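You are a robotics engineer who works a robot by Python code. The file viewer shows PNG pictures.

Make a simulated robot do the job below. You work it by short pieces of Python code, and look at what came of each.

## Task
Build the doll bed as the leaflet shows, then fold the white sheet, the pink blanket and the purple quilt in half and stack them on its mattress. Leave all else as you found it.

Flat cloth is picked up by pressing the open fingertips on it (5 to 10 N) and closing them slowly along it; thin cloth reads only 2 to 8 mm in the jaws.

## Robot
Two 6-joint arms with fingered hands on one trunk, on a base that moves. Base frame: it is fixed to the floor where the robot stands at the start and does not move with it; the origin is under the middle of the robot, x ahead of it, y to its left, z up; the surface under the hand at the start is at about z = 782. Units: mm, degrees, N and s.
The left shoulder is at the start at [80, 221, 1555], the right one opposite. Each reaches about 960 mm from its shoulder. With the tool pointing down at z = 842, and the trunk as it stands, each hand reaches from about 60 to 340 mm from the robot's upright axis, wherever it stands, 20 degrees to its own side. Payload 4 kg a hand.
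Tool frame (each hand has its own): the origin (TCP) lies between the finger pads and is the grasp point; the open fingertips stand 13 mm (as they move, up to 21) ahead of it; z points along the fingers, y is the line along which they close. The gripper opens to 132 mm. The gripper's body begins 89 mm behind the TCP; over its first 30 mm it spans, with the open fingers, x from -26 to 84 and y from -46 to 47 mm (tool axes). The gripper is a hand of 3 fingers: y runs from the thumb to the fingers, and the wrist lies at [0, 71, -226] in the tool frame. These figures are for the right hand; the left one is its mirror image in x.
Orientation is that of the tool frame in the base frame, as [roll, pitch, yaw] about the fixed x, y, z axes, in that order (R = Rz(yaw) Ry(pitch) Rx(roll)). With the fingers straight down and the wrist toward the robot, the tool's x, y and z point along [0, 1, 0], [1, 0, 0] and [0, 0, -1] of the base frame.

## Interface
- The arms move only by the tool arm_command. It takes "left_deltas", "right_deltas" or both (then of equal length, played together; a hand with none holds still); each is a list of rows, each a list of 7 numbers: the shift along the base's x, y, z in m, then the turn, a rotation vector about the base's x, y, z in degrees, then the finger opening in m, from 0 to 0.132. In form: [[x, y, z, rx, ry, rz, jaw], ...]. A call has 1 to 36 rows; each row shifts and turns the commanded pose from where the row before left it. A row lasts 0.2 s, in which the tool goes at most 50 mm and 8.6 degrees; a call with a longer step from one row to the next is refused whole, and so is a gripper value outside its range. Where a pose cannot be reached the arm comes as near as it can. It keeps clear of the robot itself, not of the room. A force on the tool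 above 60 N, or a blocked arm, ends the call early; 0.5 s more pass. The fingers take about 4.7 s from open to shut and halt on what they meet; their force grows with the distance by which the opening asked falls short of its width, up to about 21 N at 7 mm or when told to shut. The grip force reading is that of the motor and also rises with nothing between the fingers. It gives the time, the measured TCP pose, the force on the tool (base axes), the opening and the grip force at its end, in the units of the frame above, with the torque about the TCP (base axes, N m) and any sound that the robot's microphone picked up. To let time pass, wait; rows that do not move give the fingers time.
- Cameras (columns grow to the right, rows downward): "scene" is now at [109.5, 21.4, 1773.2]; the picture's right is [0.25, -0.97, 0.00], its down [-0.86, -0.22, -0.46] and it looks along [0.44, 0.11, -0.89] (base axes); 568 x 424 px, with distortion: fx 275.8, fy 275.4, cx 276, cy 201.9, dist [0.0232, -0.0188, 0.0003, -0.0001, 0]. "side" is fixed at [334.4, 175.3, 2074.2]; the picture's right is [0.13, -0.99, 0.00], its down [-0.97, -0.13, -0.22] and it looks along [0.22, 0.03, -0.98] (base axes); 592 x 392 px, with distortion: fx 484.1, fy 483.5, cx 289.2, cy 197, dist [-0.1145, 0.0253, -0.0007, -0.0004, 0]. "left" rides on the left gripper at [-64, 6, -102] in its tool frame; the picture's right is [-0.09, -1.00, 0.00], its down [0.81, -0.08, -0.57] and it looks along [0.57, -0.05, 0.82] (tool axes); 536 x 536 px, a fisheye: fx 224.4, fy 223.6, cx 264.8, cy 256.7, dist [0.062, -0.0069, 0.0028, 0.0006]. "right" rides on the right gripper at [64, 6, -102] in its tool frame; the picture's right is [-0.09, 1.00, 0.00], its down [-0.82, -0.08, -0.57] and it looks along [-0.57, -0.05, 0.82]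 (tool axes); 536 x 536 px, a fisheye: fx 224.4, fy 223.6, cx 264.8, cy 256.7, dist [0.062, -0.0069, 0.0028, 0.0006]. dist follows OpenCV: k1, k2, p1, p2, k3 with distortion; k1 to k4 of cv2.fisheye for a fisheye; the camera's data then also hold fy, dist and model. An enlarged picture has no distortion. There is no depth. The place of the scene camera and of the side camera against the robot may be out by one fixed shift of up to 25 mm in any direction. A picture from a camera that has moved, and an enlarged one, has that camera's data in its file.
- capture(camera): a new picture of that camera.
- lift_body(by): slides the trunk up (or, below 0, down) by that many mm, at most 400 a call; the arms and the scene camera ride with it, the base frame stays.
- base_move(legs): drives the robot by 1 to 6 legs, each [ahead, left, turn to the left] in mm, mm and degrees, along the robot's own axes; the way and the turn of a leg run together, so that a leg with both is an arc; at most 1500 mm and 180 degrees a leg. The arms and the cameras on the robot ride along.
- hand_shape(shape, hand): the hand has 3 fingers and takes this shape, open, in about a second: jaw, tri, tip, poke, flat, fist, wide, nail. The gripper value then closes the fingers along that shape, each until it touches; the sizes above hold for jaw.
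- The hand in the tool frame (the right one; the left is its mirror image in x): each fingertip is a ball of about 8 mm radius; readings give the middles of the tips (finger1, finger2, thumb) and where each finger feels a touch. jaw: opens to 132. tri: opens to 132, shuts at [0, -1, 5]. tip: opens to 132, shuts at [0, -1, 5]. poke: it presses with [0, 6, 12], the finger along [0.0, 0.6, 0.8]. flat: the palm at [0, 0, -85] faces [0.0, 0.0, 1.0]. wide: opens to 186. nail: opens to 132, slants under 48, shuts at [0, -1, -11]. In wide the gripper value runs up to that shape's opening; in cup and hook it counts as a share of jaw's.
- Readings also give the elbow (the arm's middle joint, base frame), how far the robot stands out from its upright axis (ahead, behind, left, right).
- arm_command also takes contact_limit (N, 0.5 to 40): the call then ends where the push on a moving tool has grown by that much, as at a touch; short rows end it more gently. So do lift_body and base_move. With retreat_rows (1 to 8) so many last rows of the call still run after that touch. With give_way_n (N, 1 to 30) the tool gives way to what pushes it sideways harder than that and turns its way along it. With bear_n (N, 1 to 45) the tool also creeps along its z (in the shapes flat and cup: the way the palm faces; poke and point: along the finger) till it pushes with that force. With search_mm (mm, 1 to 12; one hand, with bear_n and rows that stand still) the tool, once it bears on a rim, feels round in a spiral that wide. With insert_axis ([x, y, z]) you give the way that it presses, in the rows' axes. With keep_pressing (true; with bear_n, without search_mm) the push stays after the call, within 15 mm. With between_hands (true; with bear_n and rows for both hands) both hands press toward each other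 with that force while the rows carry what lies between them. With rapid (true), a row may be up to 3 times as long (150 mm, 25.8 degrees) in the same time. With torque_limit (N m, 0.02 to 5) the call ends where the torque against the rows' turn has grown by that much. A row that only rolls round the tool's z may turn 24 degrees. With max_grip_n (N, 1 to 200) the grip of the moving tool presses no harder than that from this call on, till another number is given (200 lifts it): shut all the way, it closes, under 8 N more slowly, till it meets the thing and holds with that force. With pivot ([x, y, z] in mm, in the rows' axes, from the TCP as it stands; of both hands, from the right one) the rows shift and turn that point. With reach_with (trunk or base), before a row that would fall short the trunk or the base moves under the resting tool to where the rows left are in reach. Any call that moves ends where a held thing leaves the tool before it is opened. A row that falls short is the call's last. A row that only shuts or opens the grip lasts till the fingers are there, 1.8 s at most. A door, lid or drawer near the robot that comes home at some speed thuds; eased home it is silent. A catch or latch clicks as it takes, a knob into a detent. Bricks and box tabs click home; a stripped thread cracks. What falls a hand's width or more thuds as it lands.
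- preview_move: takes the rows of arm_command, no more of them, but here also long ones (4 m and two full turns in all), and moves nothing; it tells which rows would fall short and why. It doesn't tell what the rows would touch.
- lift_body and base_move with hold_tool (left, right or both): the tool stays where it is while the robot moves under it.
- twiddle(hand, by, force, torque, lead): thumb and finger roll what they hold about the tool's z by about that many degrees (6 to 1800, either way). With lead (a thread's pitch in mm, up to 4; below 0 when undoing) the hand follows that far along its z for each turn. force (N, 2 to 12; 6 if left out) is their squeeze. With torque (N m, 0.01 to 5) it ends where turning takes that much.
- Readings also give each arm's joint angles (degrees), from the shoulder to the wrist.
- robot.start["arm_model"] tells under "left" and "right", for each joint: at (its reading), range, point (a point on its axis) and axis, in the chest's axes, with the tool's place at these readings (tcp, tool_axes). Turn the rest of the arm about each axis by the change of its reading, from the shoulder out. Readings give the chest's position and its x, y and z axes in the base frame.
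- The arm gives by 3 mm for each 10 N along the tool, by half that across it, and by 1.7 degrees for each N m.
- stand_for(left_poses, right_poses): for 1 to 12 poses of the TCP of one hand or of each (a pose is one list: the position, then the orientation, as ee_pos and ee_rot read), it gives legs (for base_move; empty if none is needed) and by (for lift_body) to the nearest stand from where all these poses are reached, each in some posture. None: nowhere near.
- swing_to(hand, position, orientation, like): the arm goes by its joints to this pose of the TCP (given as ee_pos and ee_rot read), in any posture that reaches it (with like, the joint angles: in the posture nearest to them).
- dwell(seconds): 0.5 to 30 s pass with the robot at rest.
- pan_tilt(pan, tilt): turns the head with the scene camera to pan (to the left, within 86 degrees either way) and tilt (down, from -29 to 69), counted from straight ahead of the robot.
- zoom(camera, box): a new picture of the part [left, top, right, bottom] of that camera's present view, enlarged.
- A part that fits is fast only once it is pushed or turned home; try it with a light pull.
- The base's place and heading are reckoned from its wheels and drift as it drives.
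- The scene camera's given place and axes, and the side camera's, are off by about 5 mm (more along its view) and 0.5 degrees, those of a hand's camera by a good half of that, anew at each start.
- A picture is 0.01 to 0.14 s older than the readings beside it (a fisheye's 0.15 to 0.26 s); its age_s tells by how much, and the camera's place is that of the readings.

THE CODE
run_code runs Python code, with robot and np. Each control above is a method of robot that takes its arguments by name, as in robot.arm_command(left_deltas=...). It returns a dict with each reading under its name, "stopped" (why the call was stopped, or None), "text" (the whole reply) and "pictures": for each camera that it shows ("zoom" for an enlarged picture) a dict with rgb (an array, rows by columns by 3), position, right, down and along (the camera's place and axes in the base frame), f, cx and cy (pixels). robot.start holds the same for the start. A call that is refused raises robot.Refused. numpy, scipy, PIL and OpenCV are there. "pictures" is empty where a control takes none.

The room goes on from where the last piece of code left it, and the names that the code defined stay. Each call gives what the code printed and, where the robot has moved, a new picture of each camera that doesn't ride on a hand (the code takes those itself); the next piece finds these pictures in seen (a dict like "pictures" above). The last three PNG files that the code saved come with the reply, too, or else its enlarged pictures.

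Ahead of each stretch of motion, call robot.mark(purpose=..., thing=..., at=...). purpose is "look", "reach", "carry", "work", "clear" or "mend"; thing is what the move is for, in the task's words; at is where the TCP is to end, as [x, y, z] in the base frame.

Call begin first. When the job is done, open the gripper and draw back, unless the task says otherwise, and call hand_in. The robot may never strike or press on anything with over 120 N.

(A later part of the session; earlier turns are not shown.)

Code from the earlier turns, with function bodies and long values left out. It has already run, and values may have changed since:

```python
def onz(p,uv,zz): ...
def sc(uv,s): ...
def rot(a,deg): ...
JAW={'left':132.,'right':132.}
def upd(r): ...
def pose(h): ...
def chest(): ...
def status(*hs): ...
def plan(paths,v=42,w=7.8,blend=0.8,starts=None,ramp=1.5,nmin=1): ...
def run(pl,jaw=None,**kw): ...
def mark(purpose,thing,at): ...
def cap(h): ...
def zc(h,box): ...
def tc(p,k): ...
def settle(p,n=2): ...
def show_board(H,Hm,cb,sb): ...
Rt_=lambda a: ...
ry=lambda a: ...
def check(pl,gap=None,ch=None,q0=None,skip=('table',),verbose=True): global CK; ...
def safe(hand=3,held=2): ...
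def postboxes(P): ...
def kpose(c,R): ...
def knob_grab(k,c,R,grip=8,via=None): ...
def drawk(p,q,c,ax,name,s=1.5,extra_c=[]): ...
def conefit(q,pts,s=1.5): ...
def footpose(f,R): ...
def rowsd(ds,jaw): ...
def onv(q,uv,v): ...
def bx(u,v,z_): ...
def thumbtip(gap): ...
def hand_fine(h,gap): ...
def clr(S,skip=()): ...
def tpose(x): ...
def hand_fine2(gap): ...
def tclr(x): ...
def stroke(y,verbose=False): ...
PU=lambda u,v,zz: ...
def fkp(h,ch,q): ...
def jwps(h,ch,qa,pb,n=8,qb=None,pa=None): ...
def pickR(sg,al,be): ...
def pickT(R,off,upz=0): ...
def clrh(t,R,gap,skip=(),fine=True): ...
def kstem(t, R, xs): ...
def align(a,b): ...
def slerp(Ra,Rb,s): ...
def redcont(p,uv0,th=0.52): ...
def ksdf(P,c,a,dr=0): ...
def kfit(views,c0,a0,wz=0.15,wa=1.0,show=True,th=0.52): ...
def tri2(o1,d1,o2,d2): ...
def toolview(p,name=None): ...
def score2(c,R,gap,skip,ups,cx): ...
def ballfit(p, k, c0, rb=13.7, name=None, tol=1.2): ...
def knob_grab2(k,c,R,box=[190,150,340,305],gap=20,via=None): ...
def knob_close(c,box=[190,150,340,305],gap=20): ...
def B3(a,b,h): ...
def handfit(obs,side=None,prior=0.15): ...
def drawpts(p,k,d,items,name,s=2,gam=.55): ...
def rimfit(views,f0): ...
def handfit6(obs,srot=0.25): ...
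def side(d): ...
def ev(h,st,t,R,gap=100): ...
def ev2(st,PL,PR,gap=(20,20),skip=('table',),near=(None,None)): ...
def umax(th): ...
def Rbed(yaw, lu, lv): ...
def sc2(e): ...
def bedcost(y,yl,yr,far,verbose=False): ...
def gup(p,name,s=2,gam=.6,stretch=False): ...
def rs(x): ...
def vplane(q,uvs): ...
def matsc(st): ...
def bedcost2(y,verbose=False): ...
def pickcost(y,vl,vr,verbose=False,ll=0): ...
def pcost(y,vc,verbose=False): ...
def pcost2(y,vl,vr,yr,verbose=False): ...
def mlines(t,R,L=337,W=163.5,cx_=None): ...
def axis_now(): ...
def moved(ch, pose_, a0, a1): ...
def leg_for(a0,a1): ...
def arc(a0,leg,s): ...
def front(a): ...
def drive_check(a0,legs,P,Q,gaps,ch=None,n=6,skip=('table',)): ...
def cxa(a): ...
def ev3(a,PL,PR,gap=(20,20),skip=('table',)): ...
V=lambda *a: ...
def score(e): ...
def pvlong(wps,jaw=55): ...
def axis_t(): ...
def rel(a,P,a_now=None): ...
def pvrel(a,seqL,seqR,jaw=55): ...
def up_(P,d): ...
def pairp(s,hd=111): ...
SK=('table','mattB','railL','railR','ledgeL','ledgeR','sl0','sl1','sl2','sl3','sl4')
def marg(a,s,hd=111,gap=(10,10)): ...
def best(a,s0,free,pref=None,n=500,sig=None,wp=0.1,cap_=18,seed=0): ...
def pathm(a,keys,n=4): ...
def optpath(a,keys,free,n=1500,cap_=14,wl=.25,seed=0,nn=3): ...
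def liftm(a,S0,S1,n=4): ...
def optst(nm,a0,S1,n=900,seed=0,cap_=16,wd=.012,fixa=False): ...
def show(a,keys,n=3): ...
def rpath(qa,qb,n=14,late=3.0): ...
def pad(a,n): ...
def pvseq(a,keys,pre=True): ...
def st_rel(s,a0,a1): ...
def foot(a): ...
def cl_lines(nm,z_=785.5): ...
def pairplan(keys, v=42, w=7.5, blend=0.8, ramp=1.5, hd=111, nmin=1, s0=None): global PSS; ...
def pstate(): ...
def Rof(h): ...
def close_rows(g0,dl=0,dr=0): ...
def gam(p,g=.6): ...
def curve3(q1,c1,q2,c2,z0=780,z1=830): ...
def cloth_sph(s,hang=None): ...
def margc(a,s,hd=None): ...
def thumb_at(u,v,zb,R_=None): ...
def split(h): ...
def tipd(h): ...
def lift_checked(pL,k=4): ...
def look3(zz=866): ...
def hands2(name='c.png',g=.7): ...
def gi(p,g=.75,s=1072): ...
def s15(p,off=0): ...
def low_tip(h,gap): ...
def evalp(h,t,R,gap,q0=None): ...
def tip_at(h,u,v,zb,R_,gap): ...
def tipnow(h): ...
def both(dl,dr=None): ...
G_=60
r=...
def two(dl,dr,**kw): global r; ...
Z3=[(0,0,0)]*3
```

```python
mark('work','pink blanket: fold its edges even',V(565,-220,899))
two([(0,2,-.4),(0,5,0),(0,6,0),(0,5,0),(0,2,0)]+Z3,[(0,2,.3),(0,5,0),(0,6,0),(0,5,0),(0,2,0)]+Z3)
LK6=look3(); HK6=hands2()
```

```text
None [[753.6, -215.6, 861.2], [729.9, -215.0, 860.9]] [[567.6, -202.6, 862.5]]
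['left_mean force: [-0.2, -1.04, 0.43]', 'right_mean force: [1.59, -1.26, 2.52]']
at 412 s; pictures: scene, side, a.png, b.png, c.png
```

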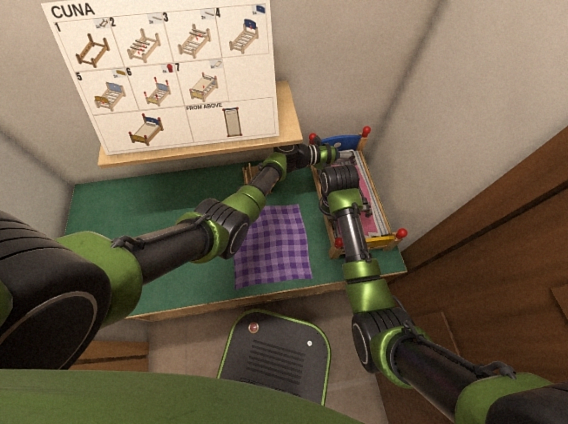

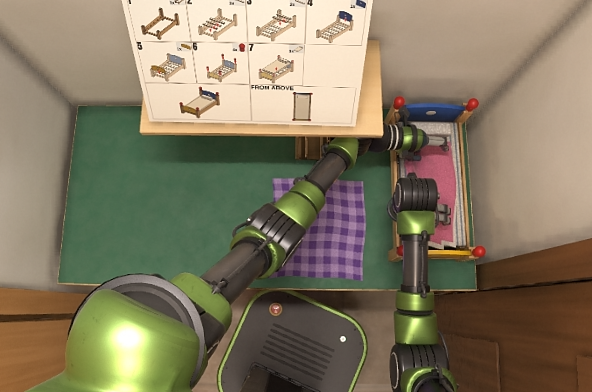

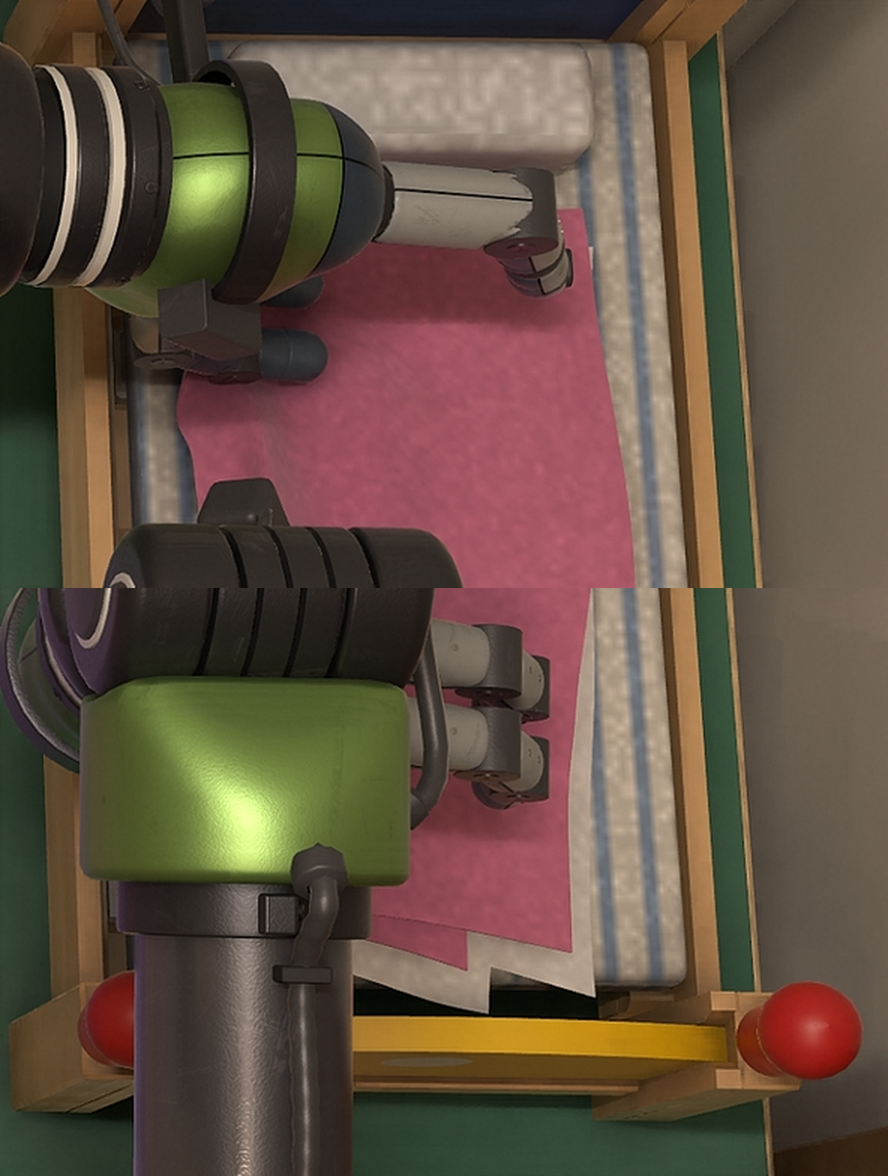

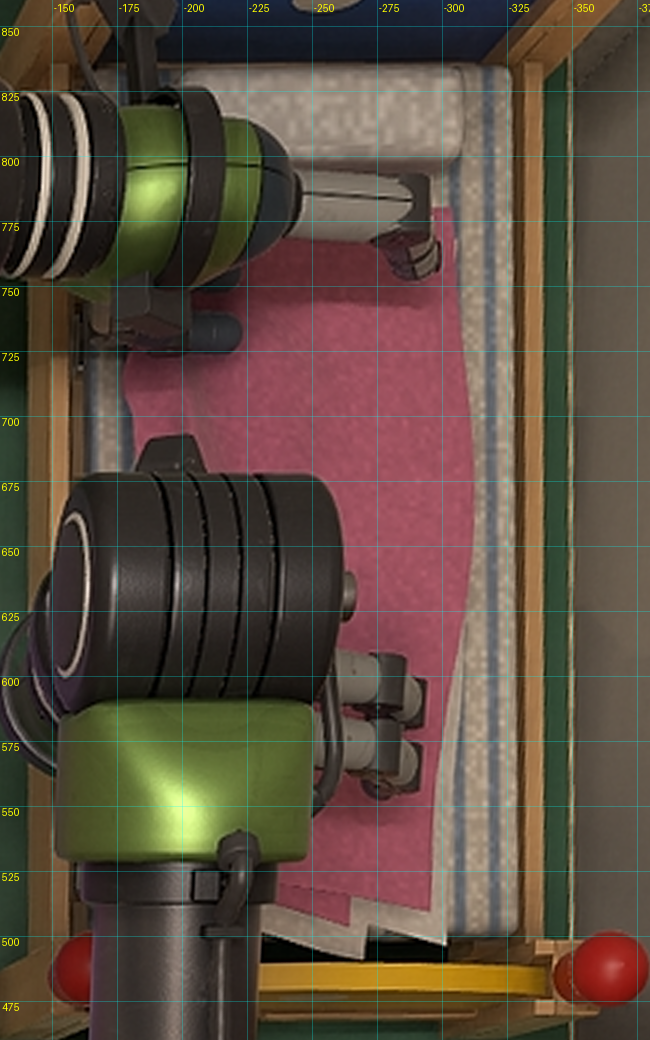

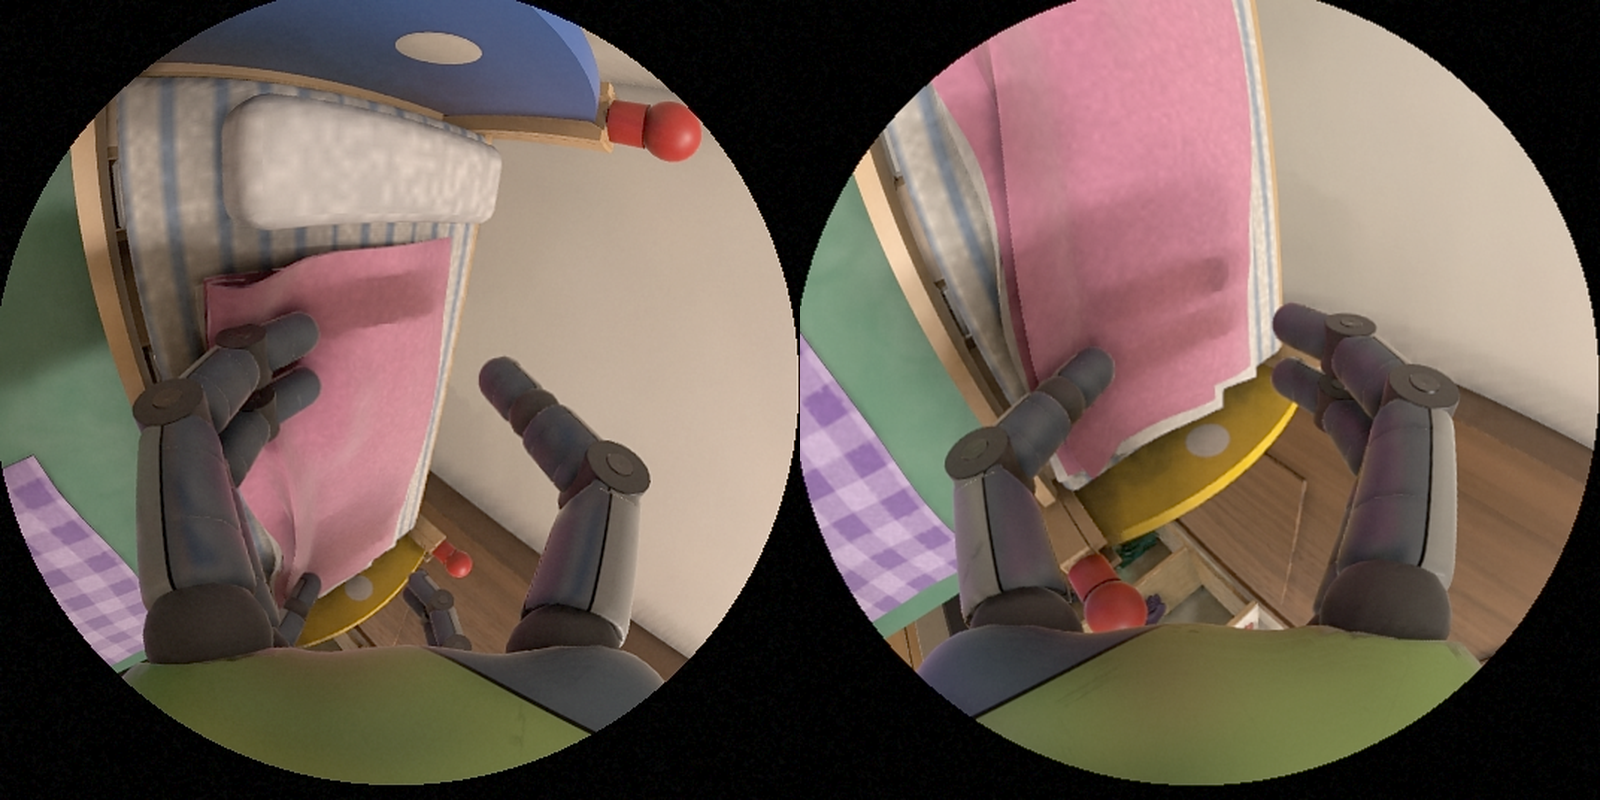

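```python
ch=chest()
for phi,lu,lv,g in [(-12,-4,38,60),(-8,-5,38,60),(-8,-5,34,52),(-5,-7,34,52),(-10,-5,42,60),(-5,-7,30,44),(-5,-5,40,70)]:
    R_=rot([0,0,1],phi)@Rbed(-90,lu,lv)
    print(phi,lu,lv,g,evalp('right',*tip_at('right',510,-222,859,R_,g),g)[:5],evalp('right',*tip_at('right',513,-254,859,R_,g),g)[:5])
print('upright')
for lv in (0,10,20):
    for lu in (0,8):
        e=evalp('right',V(570,-235,874),Rbed(-90,lu,lv),90); e2=evalp('left',V(720,-240,874),Rbed(90,lu,lv),90)
        print(lv,lu,'R',e and e[:4],'L',e2 and e2[:4])
print('overhang')
for v_ in (-320,-290):
    print(v_,evalp('right',*tip_at('right',570,v_,860,Rbed(-90,0,38),44),44),evalp('left',*tip_at('left',730,v_,860,Rbed(90,2,43),44),44))
```

```text
-12 -4 38 60 (13, 4, (127.3, 'kNL11'), (7.4, 'foot17'), (16.6, 'kNL27')) (13, 4, (128.8, 'kNL10'), (7.5, 'foot17'), (12.9, 'kNR17'))
-8 -5 38 60 (12, 4, (127.1, 'kNL11'), (7.8, 'foot17'), (14.3, 'kNL27')) (12, 4, (128.5, 'kNL10'), (8.5, 'foot17'), (11.5, 'kNR17'))
-8 -5 34 52 (12, 4, (128.2, 'kNL11'), (-0.5, 'foot17'), (14.4, 'kNL27')) (11, 4, (131.1, 'kNL10'), (1.1, 'foot17'), (14.9, 'kNR17'))
-5 -7 34 52 (10, 4, (127.6, 'kNL10'), (1.3, 'foot17'), (13.9, 'kNL27')) (10, 4, (130.3, 'kNL10'), (3.4, 'foot17'), (14.2, 'kNR17'))
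-10 -5 42 60 (12, 4, (122.7, 'shelf12'), (11.7, 'foot17'), (15.7, 'kNL27')) (13, 4, (123.9, 'kNL11'), (12.0, 'foot17'), (15.6, 'kNR17'))
-5 -7 30 44 (10, 4, (128.6, 'kNL10'), (-1.8, 'foot17'), (14.0, 'kNL27')) (9, 4, (125.4, 'rdoor13'), (1.2, 'foot17'), (17.6, 'kNR19'))
-5 -5 40 70 (11, 4, (128.0, 'kNL11'), (12.2, 'kNL27'), (12.2, 'kNL27')) (12, 4, (129.0, 'kNL10'), (4.5, 'kNR17'), (4.5, 'kNR17'))
upright
0 0 R (8, 4, (68.4, 'rwall13'), (58.4, 'foot20')) L (31, 2, (6.4, 'shelf10'), (49.2, 'pillowB19'))
0 8 R (12, 4, (60.8, 'rdoor13'), (53.2, 'foot20')) L (43, 2, (25.3, 'shelf11'), (49.1, 'pillowB17'))
10 0 R (11, 4, (106.4, 'rdoor11'), (60.6, 'foot20')) L (41, 2, (-8.7, 'shelf11'), (48.6, 'pillowB20'))
10 8 R (16, 4, (92.8, 'rdoor13'), (53.5, 'kNL28')) L (50, 2, (9.4, 'shelf11'), (48.9, 'pillowB17'))
20 0 R (14, 4, (127.4, 'kNL9'), (59.8, 'kNL0')) L (45, 2, (3.1, 'shelf11'), (44.5, 'kFL6'))
20 8 R (19, 4, (127.3, 'kNL10'), (46.2, 'kNL0')) L (52, 1, (18.7, 'shelf13'), (48.8, 'pillowB17'))
overhang
-320 (17, 4, (112.8, 'rwall13'), (50.0, 'kNR20'), (50.0, 'kNR20'), array([ -7.,  11.,  86.,   2., -98.,  75.])) None
-290 (17, 4, (128.6, 'kNL9'), (50.2, 'kNR20'), (50.2, 'kNR20'), array([-11.,  10.,  87.,   2., -98.,  79.])) None
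at 412 s; pictures: none, as the robot has not moved
```

```python
two([(2,0,0),(3,0,0),(1,0,0)],[(2,0,0),(3.5,0,0),(2,0,0)])
RRt=rot([0,0,1],-10)@Rbed(-90,-5,39)
t0,R0=pose('right')
W_=[(t0+V(0,0,14),R0),(t0+V(-22,-8,26),RRt),tip_at('right',516,-221,886,RRt,60),tip_at('right',511,-222,874,RRt,60)]
pT=plan({'right':W_},v=14,blend=.7,ramp=2)
check(pT,gap=60,skip=SK); print(safe())
if safe():
    mark('reach','white sheet: its top foot corner',W_[-1][0])
    r=run(settle(pT,3)); status('right'); print(tipnow('right')); print([l for l in r['text'].split('\n') if 'mean force' in l or 'touch' in l])
    a=zc('right',[170,190,330,350]); gi(a).save('c.png'); ZD=a
    LK7=look3()
```

```text
None [[759.0, -215.2, 861.5], [735.4, -214.7, 861.2]] [[574.9, -201.0, 861.8]]
[]
right 9 rows; joint margin (8, 4, 4) arm (82.1, 'shelf12', 0) hand (15.5, 'foot23', 8) held (999,) dq 3 q end [ -19.    5.   97.    1. -105.  100.]
  arm to arm (31, 0, 43, 20)
True
["right joints allow a turn about the tool's z of: [70.0, -10.0]", 'stops so far: 1']
t 415.7 stopped None
right [ 507.1 -249.5  908.9] yaw -100.3 zax [-0.192 -0.601 -0.776] F [ 1.  -0.4  0. ] gap 59.8 grip 0.1 q [ -18.    4.   98.    2. -105.  100.]
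[[ 511.5 -222.8  873.4]]
['left_mean force: [-1.49, 0.19, 1.02]', 'right_mean force: [1.1, -0.19, 0.05]']
at 416 s; pictures: scene, side, c.png, a.png, b.png
```

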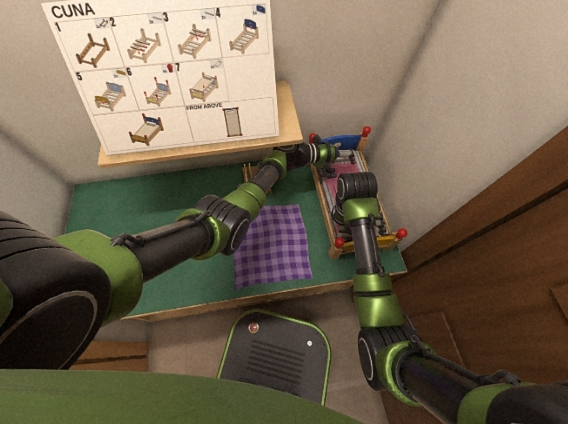

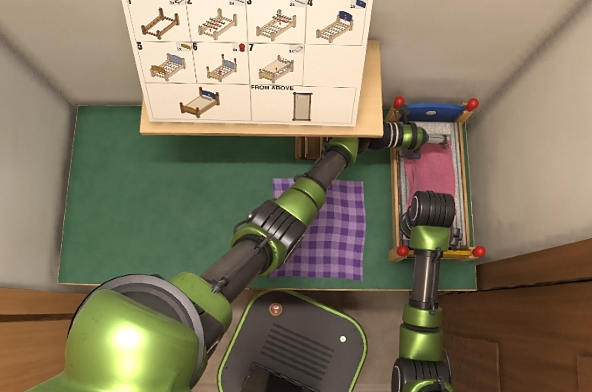

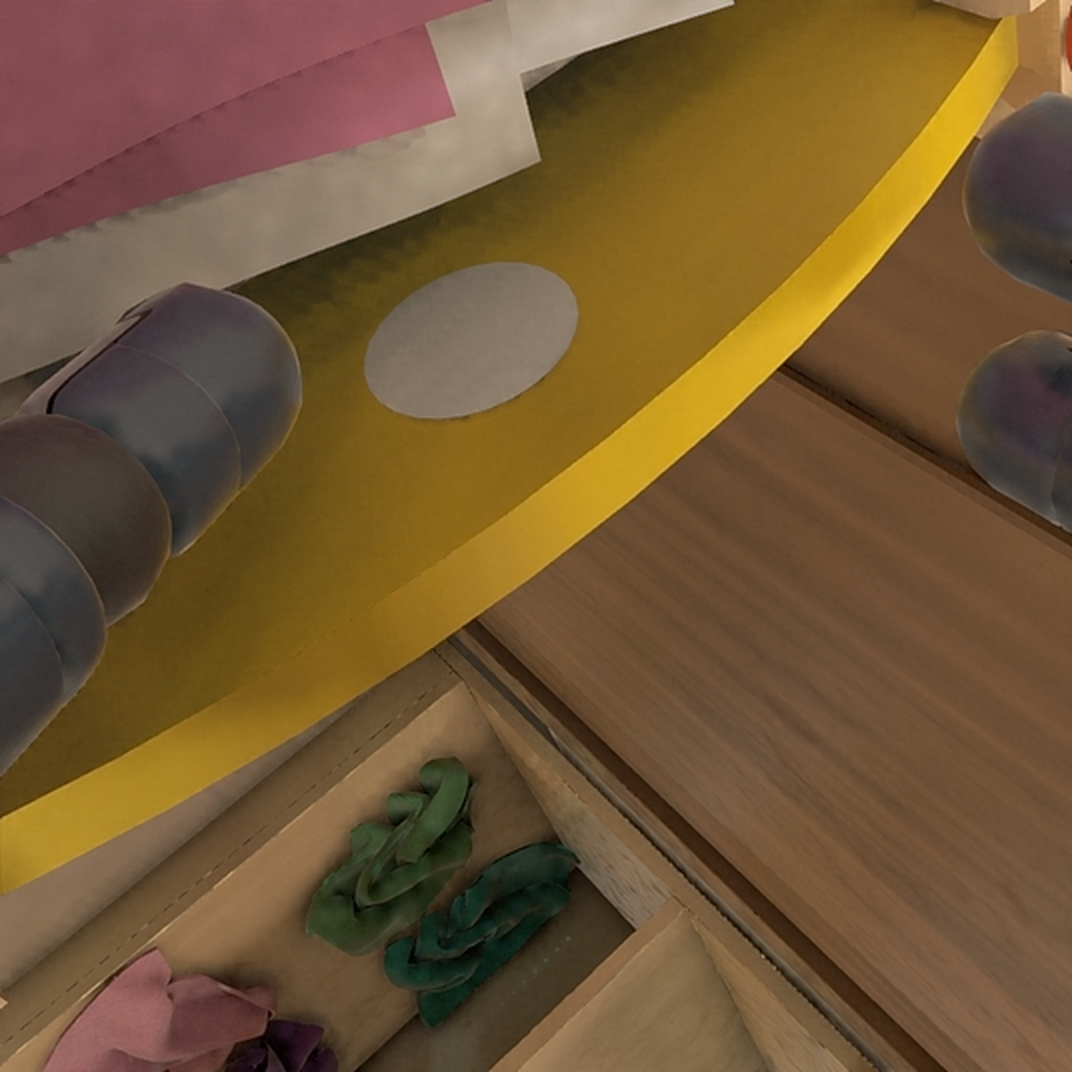

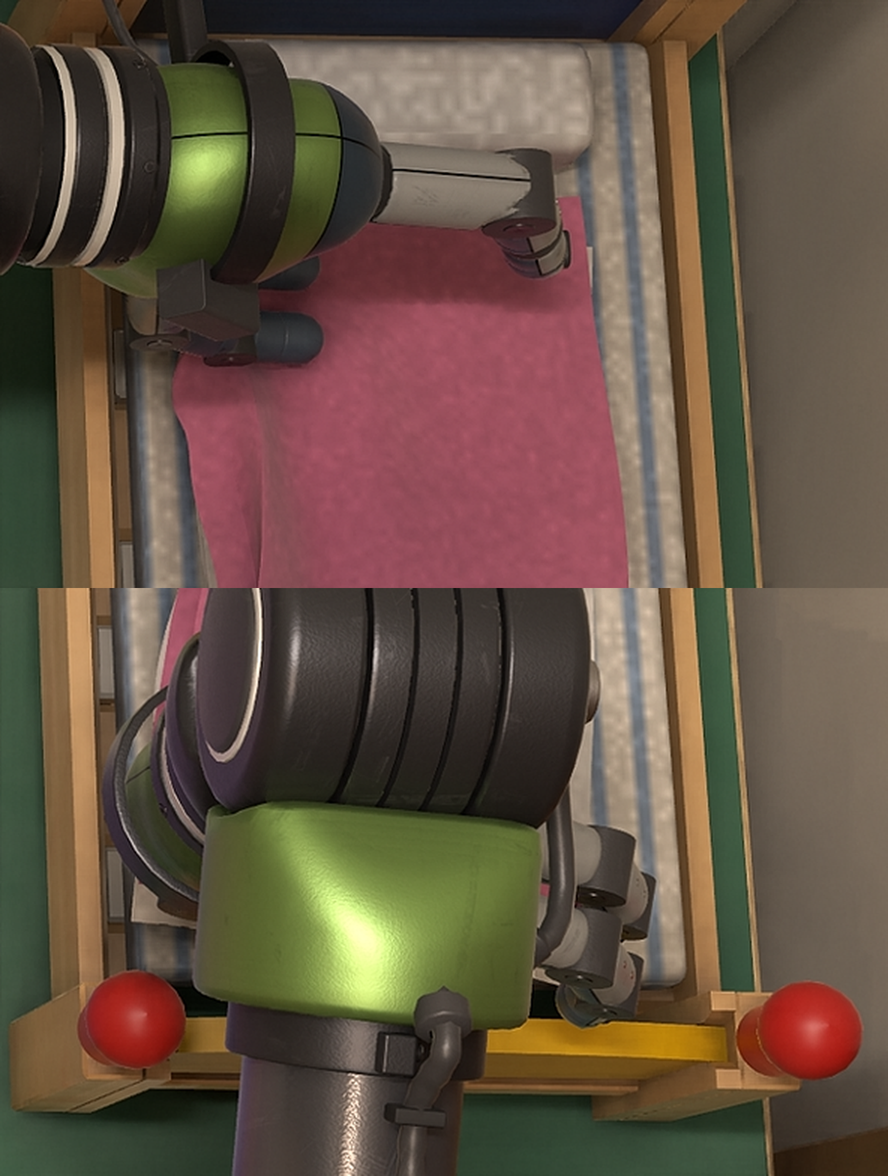

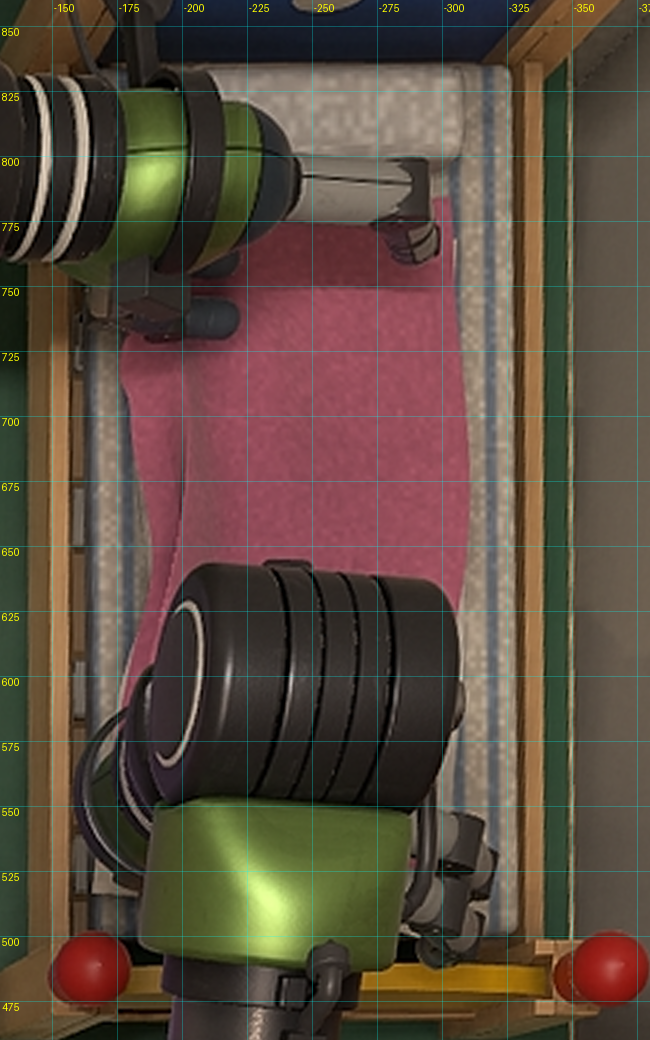

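```python
q=tc(ZD,'R')
for nm,pts,zz in [('sheet top edge',[(0,382),(225,287),(400,218),(540,160)],861.5),('pink bottom edge',[(0,258),(150,203),(300,160),(455,115)],863),('pink top edge',[(0,215),(200,115),(425,22)],865),('sheet bottom',[(520,73),(733,3)],859)]:
    print(nm,[onz(q,sc(p,2),zz)[:2].round(1).tolist() for p in pts])
pl,pr=hands2()
```

```text
sheet top edge [[511.5, -207.2], [506.4, -230.9], [501.3, -252.0], [497.0, -271.3]]
pink bottom edge [[523.3, -214.0], [520.0, -228.5], [515.1, -244.1], [509.5, -262.4]]
pink top edge [[527.8, -216.2], [526.1, -236.7], [521.9, -262.3]]
sheet bottom [[506.9, -273.9], [498.3, -306.4]]
at 416 s; pictures: c.png
```

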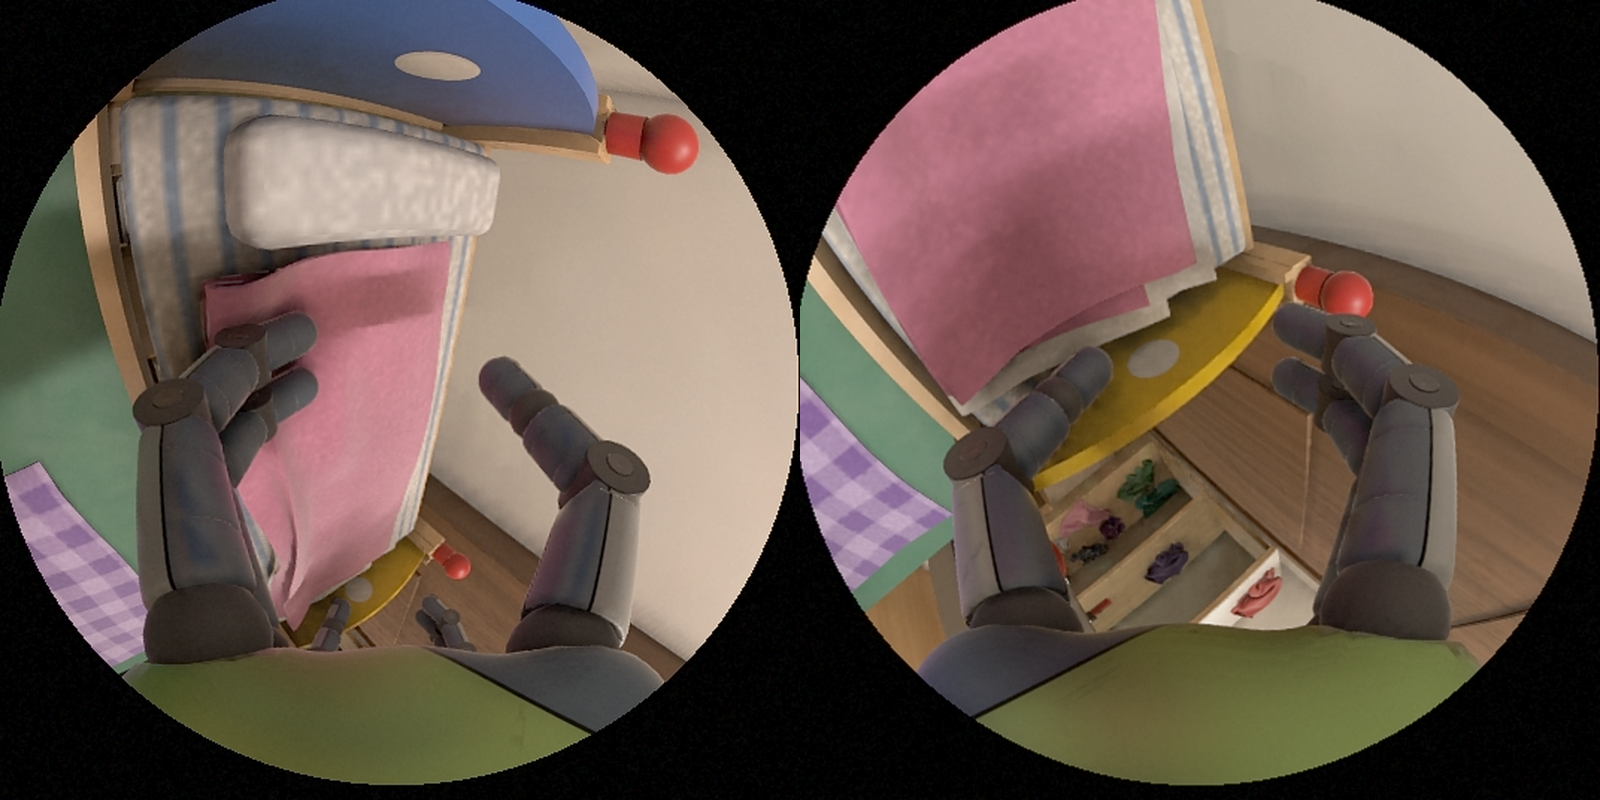

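```python
def one(h,ds,**kw):
    global r
    r=upd(robot.arm_command(**{h+'_deltas':rowsd(ds,JAW[h])},**kw))
    print(r['stopped'],tipnow(h).tolist()); print([l for l in r['text'].split('\n') if l.startswith(h) and ('mean force' in l or 'touch' in l)]); return r
one('right',[(1.2,-1.5,-3),(1.3,-2,-5),(.5,-.7,-3.5),(0,0,-1.7)]+Z3)
a=zc('right',[150,140,330,320]); gi(a).save('c.png')
```

```text
None [[515.0, -226.8, 862.8]]
['right_mean force: [-0.08, 0.94, 2.93]']
at 418 s; pictures: scene, side, c.png
```

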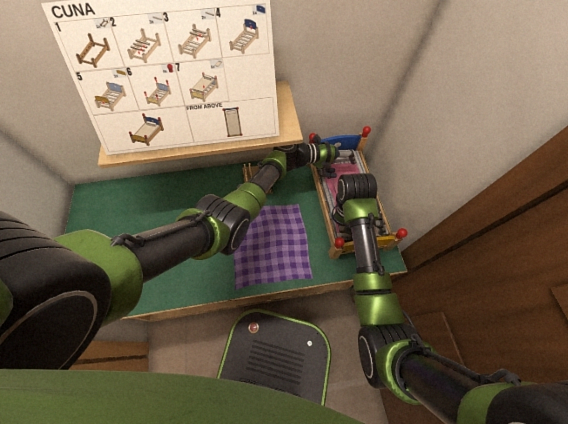

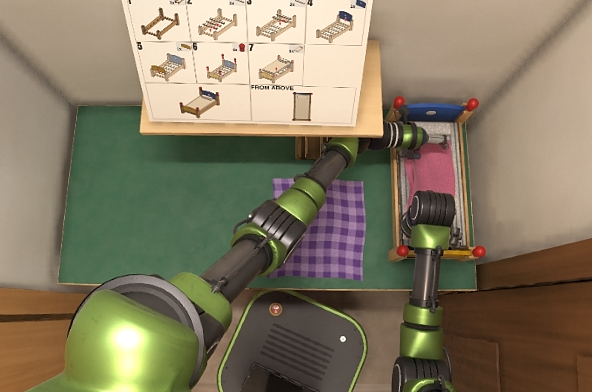

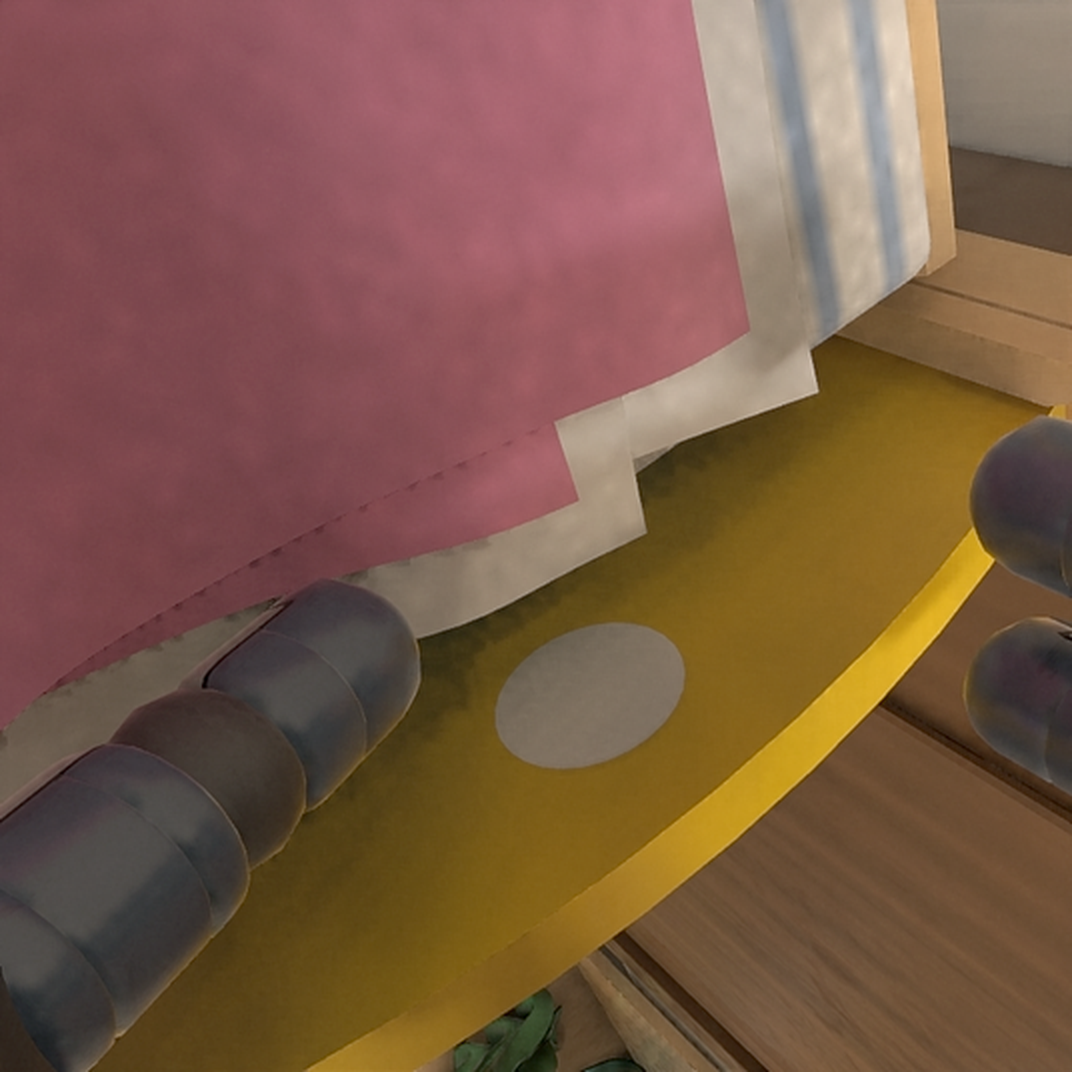

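```python
mark('work','white sheet: draw its top corner even',V(511,-283,897))
one('right',[(0,-2,.4),(0,-4,0),(0,-5,0),(0,-4,0)]+Z3[:2])
a=zc('right',[150,140,330,320]); gi(a).save('c.png'); ZD=a
b=cap('left'); gi(zc('left',[150,260,330,440])).save('b.png')
```

```text
None [[516.0, -238.7, 861.6]]
['right_mean force: [0.21, 2.4, 4.76]']
at 419 s; pictures: scene, side, c.png, b.png
```

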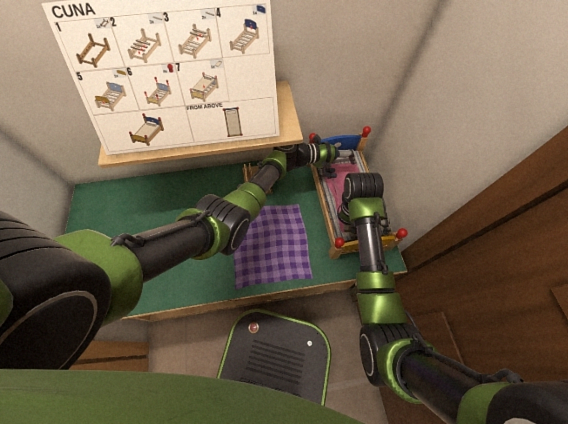

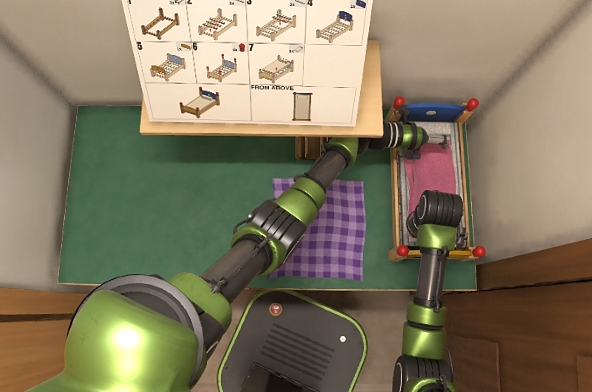

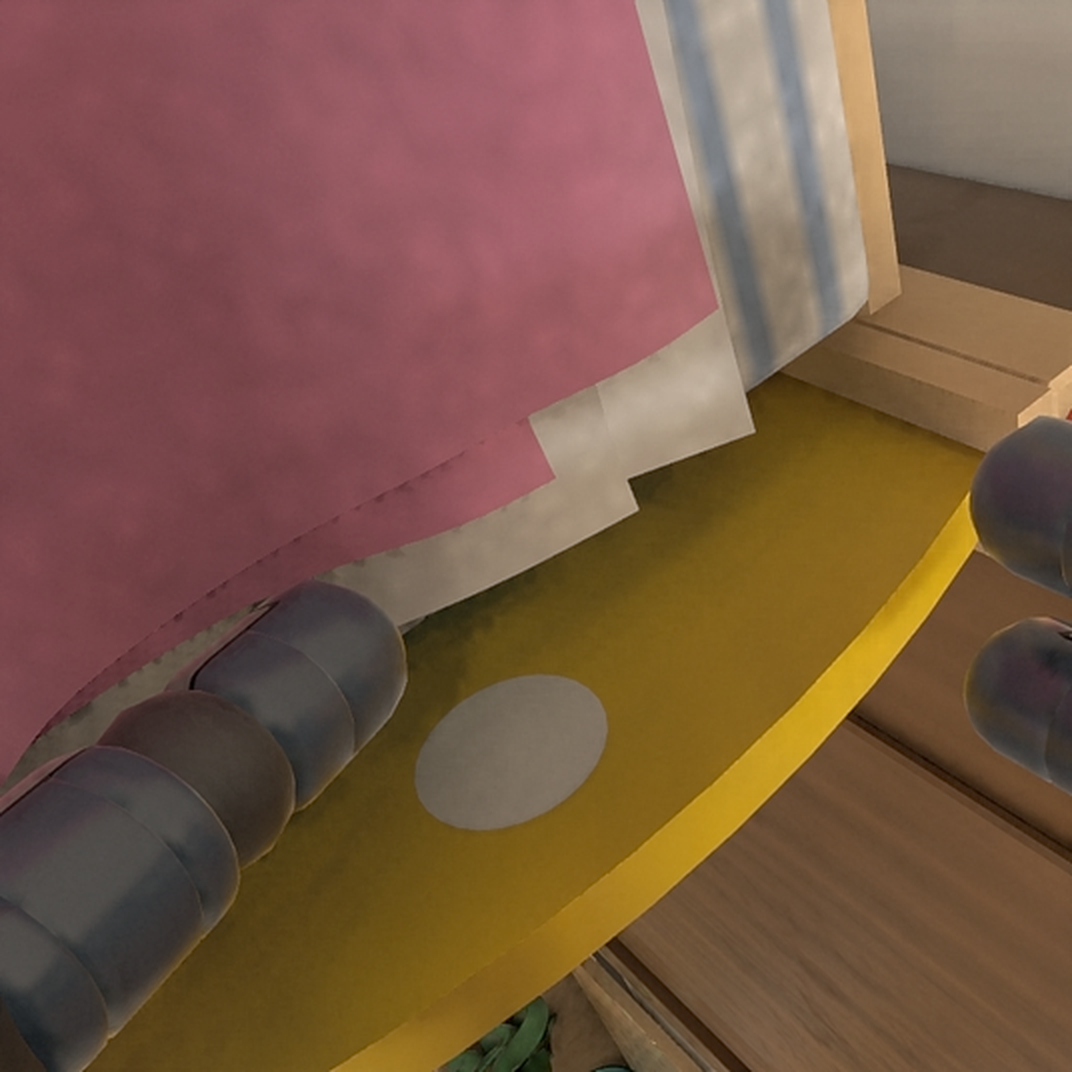

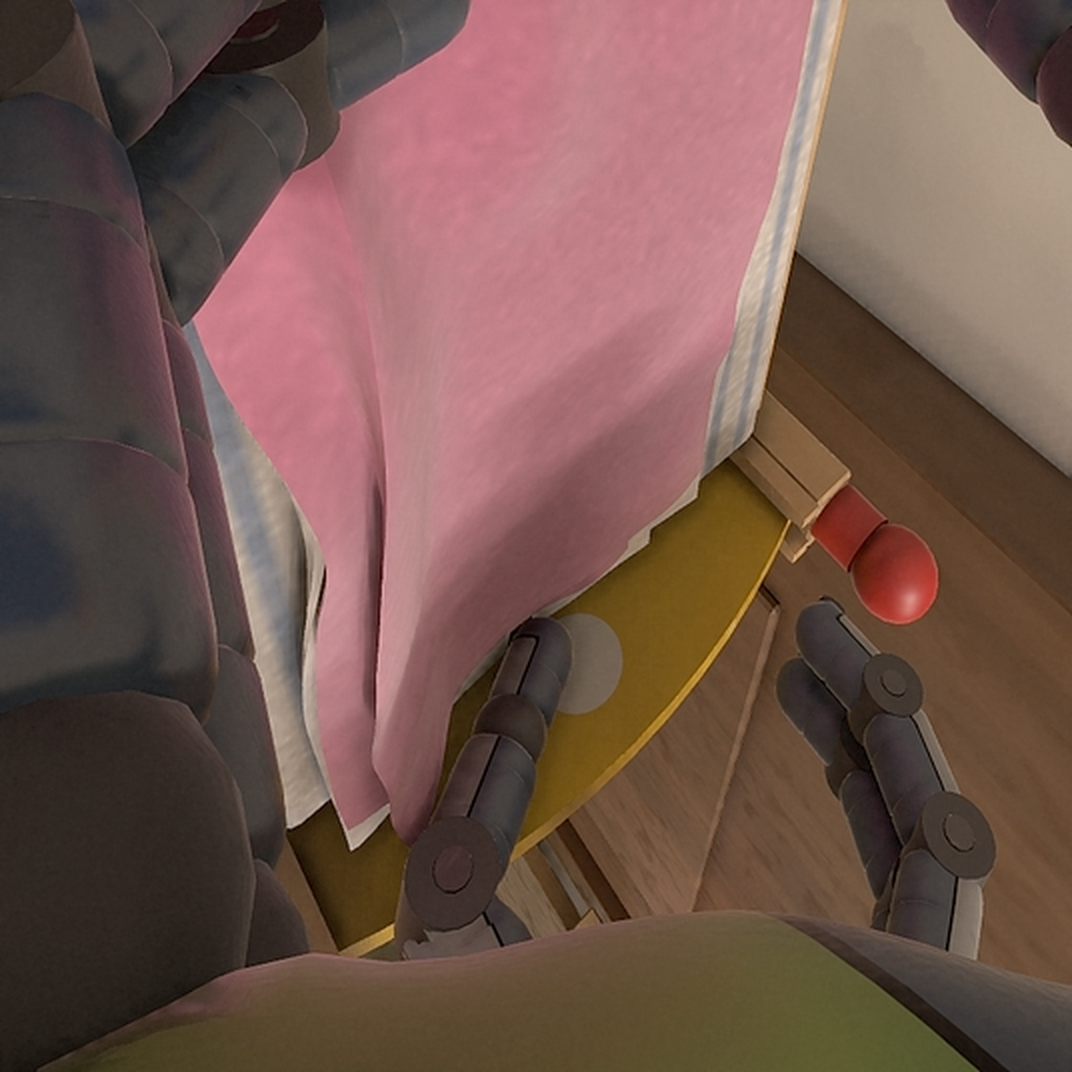

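```python
q=tc(ZD,'R')
print([onz(q,sc(p,2),zz)[:2].round(1).tolist() for p,zz in [((638,510),861),((754,432),859),((555,477),863),((717,308),863)]])
t0,R0=pose('right'); tp=t0+R0@V(0,-38,4.5)-V(0,0,8); print('nominal tip',tp.round(1))
RRu=rot([1,0,0],-5)@R0
W_=[tip_at('right',tp[0]-1.2,tp[1]-23,tp[2]+.6,RRu,60)]
pT=plan({'right':W_},v=4.5,blend=.7,ramp=1.5)
check(pT,gap=60,skip=SK); print(safe(),evalp('right',*W_[-1],60))
```

```text
[[501.1, -285.4], [499.1, -308.2], [514.1, -274.9], [521.7, -304.3]]
nominal tip [ 515.2 -240.6  862.5]
right 7 rows; joint margin (12, 0, 4) arm (126.1, 'kNL10', 6) hand (7.6, 'kNR17', 6) held (999,) dq 1 q end [ -16.    5.   94.   -3. -102.   96.]
  arm to arm (99, 0, 43, 20)
True (13, 4, (126.0, 'kNL10'), (7.6, 'kNR17'), (7.6, 'kNR17'), array([ -16.,    5.,   94.,   -3., -102.,   96.]))
at 419 s; pictures: none, as the robot has not moved
```

```python
RRu=rot([1,0,0],-7)@R0
W_=[tip_at('right',tp[0]-1.0,tp[1]-22,tp[2]-.6,RRu,60)]
pT=plan({'right':W_},v=4.5,blend=.7,ramp=1.5)
check(pT,gap=60,skip=SK); print(safe())
if safe():
    r=run(settle(pT,2)); status('right'); print(tipnow('right'))
    a=zc('right',[150,140,330,320]); gi(a).save('c.png'); ZD=a
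    gi(zc('left',[150,260,330,440])).save('b.png'); hands2('a.png')
```

```text
right 6 rows; joint margin (12, 0, 4) arm (122.2, 'kNL11', 5) hand (10.4, 'kNR17', 5) held (999,) dq 2 q end [ -17.    5.   93.   -5. -101.   97.]
  arm to arm (99, 0, 43, 20)
True
["right joints allow a turn about the tool's z of: [70.0, -20.0]", 'stops so far: 1']
t 420.6 stopped None
right [ 510.1 -285.6  899.9] yaw -101.2 zax [-0.187 -0.686 -0.703] F [1.  2.  3.4] gap 59.5 grip 0.0 q [ -17.    4.   94.   -5. -101.   96.]
[[ 514.7 -261.1  860.9]]
at 421 s; pictures: scene, side, c.png, b.png, a.png
```

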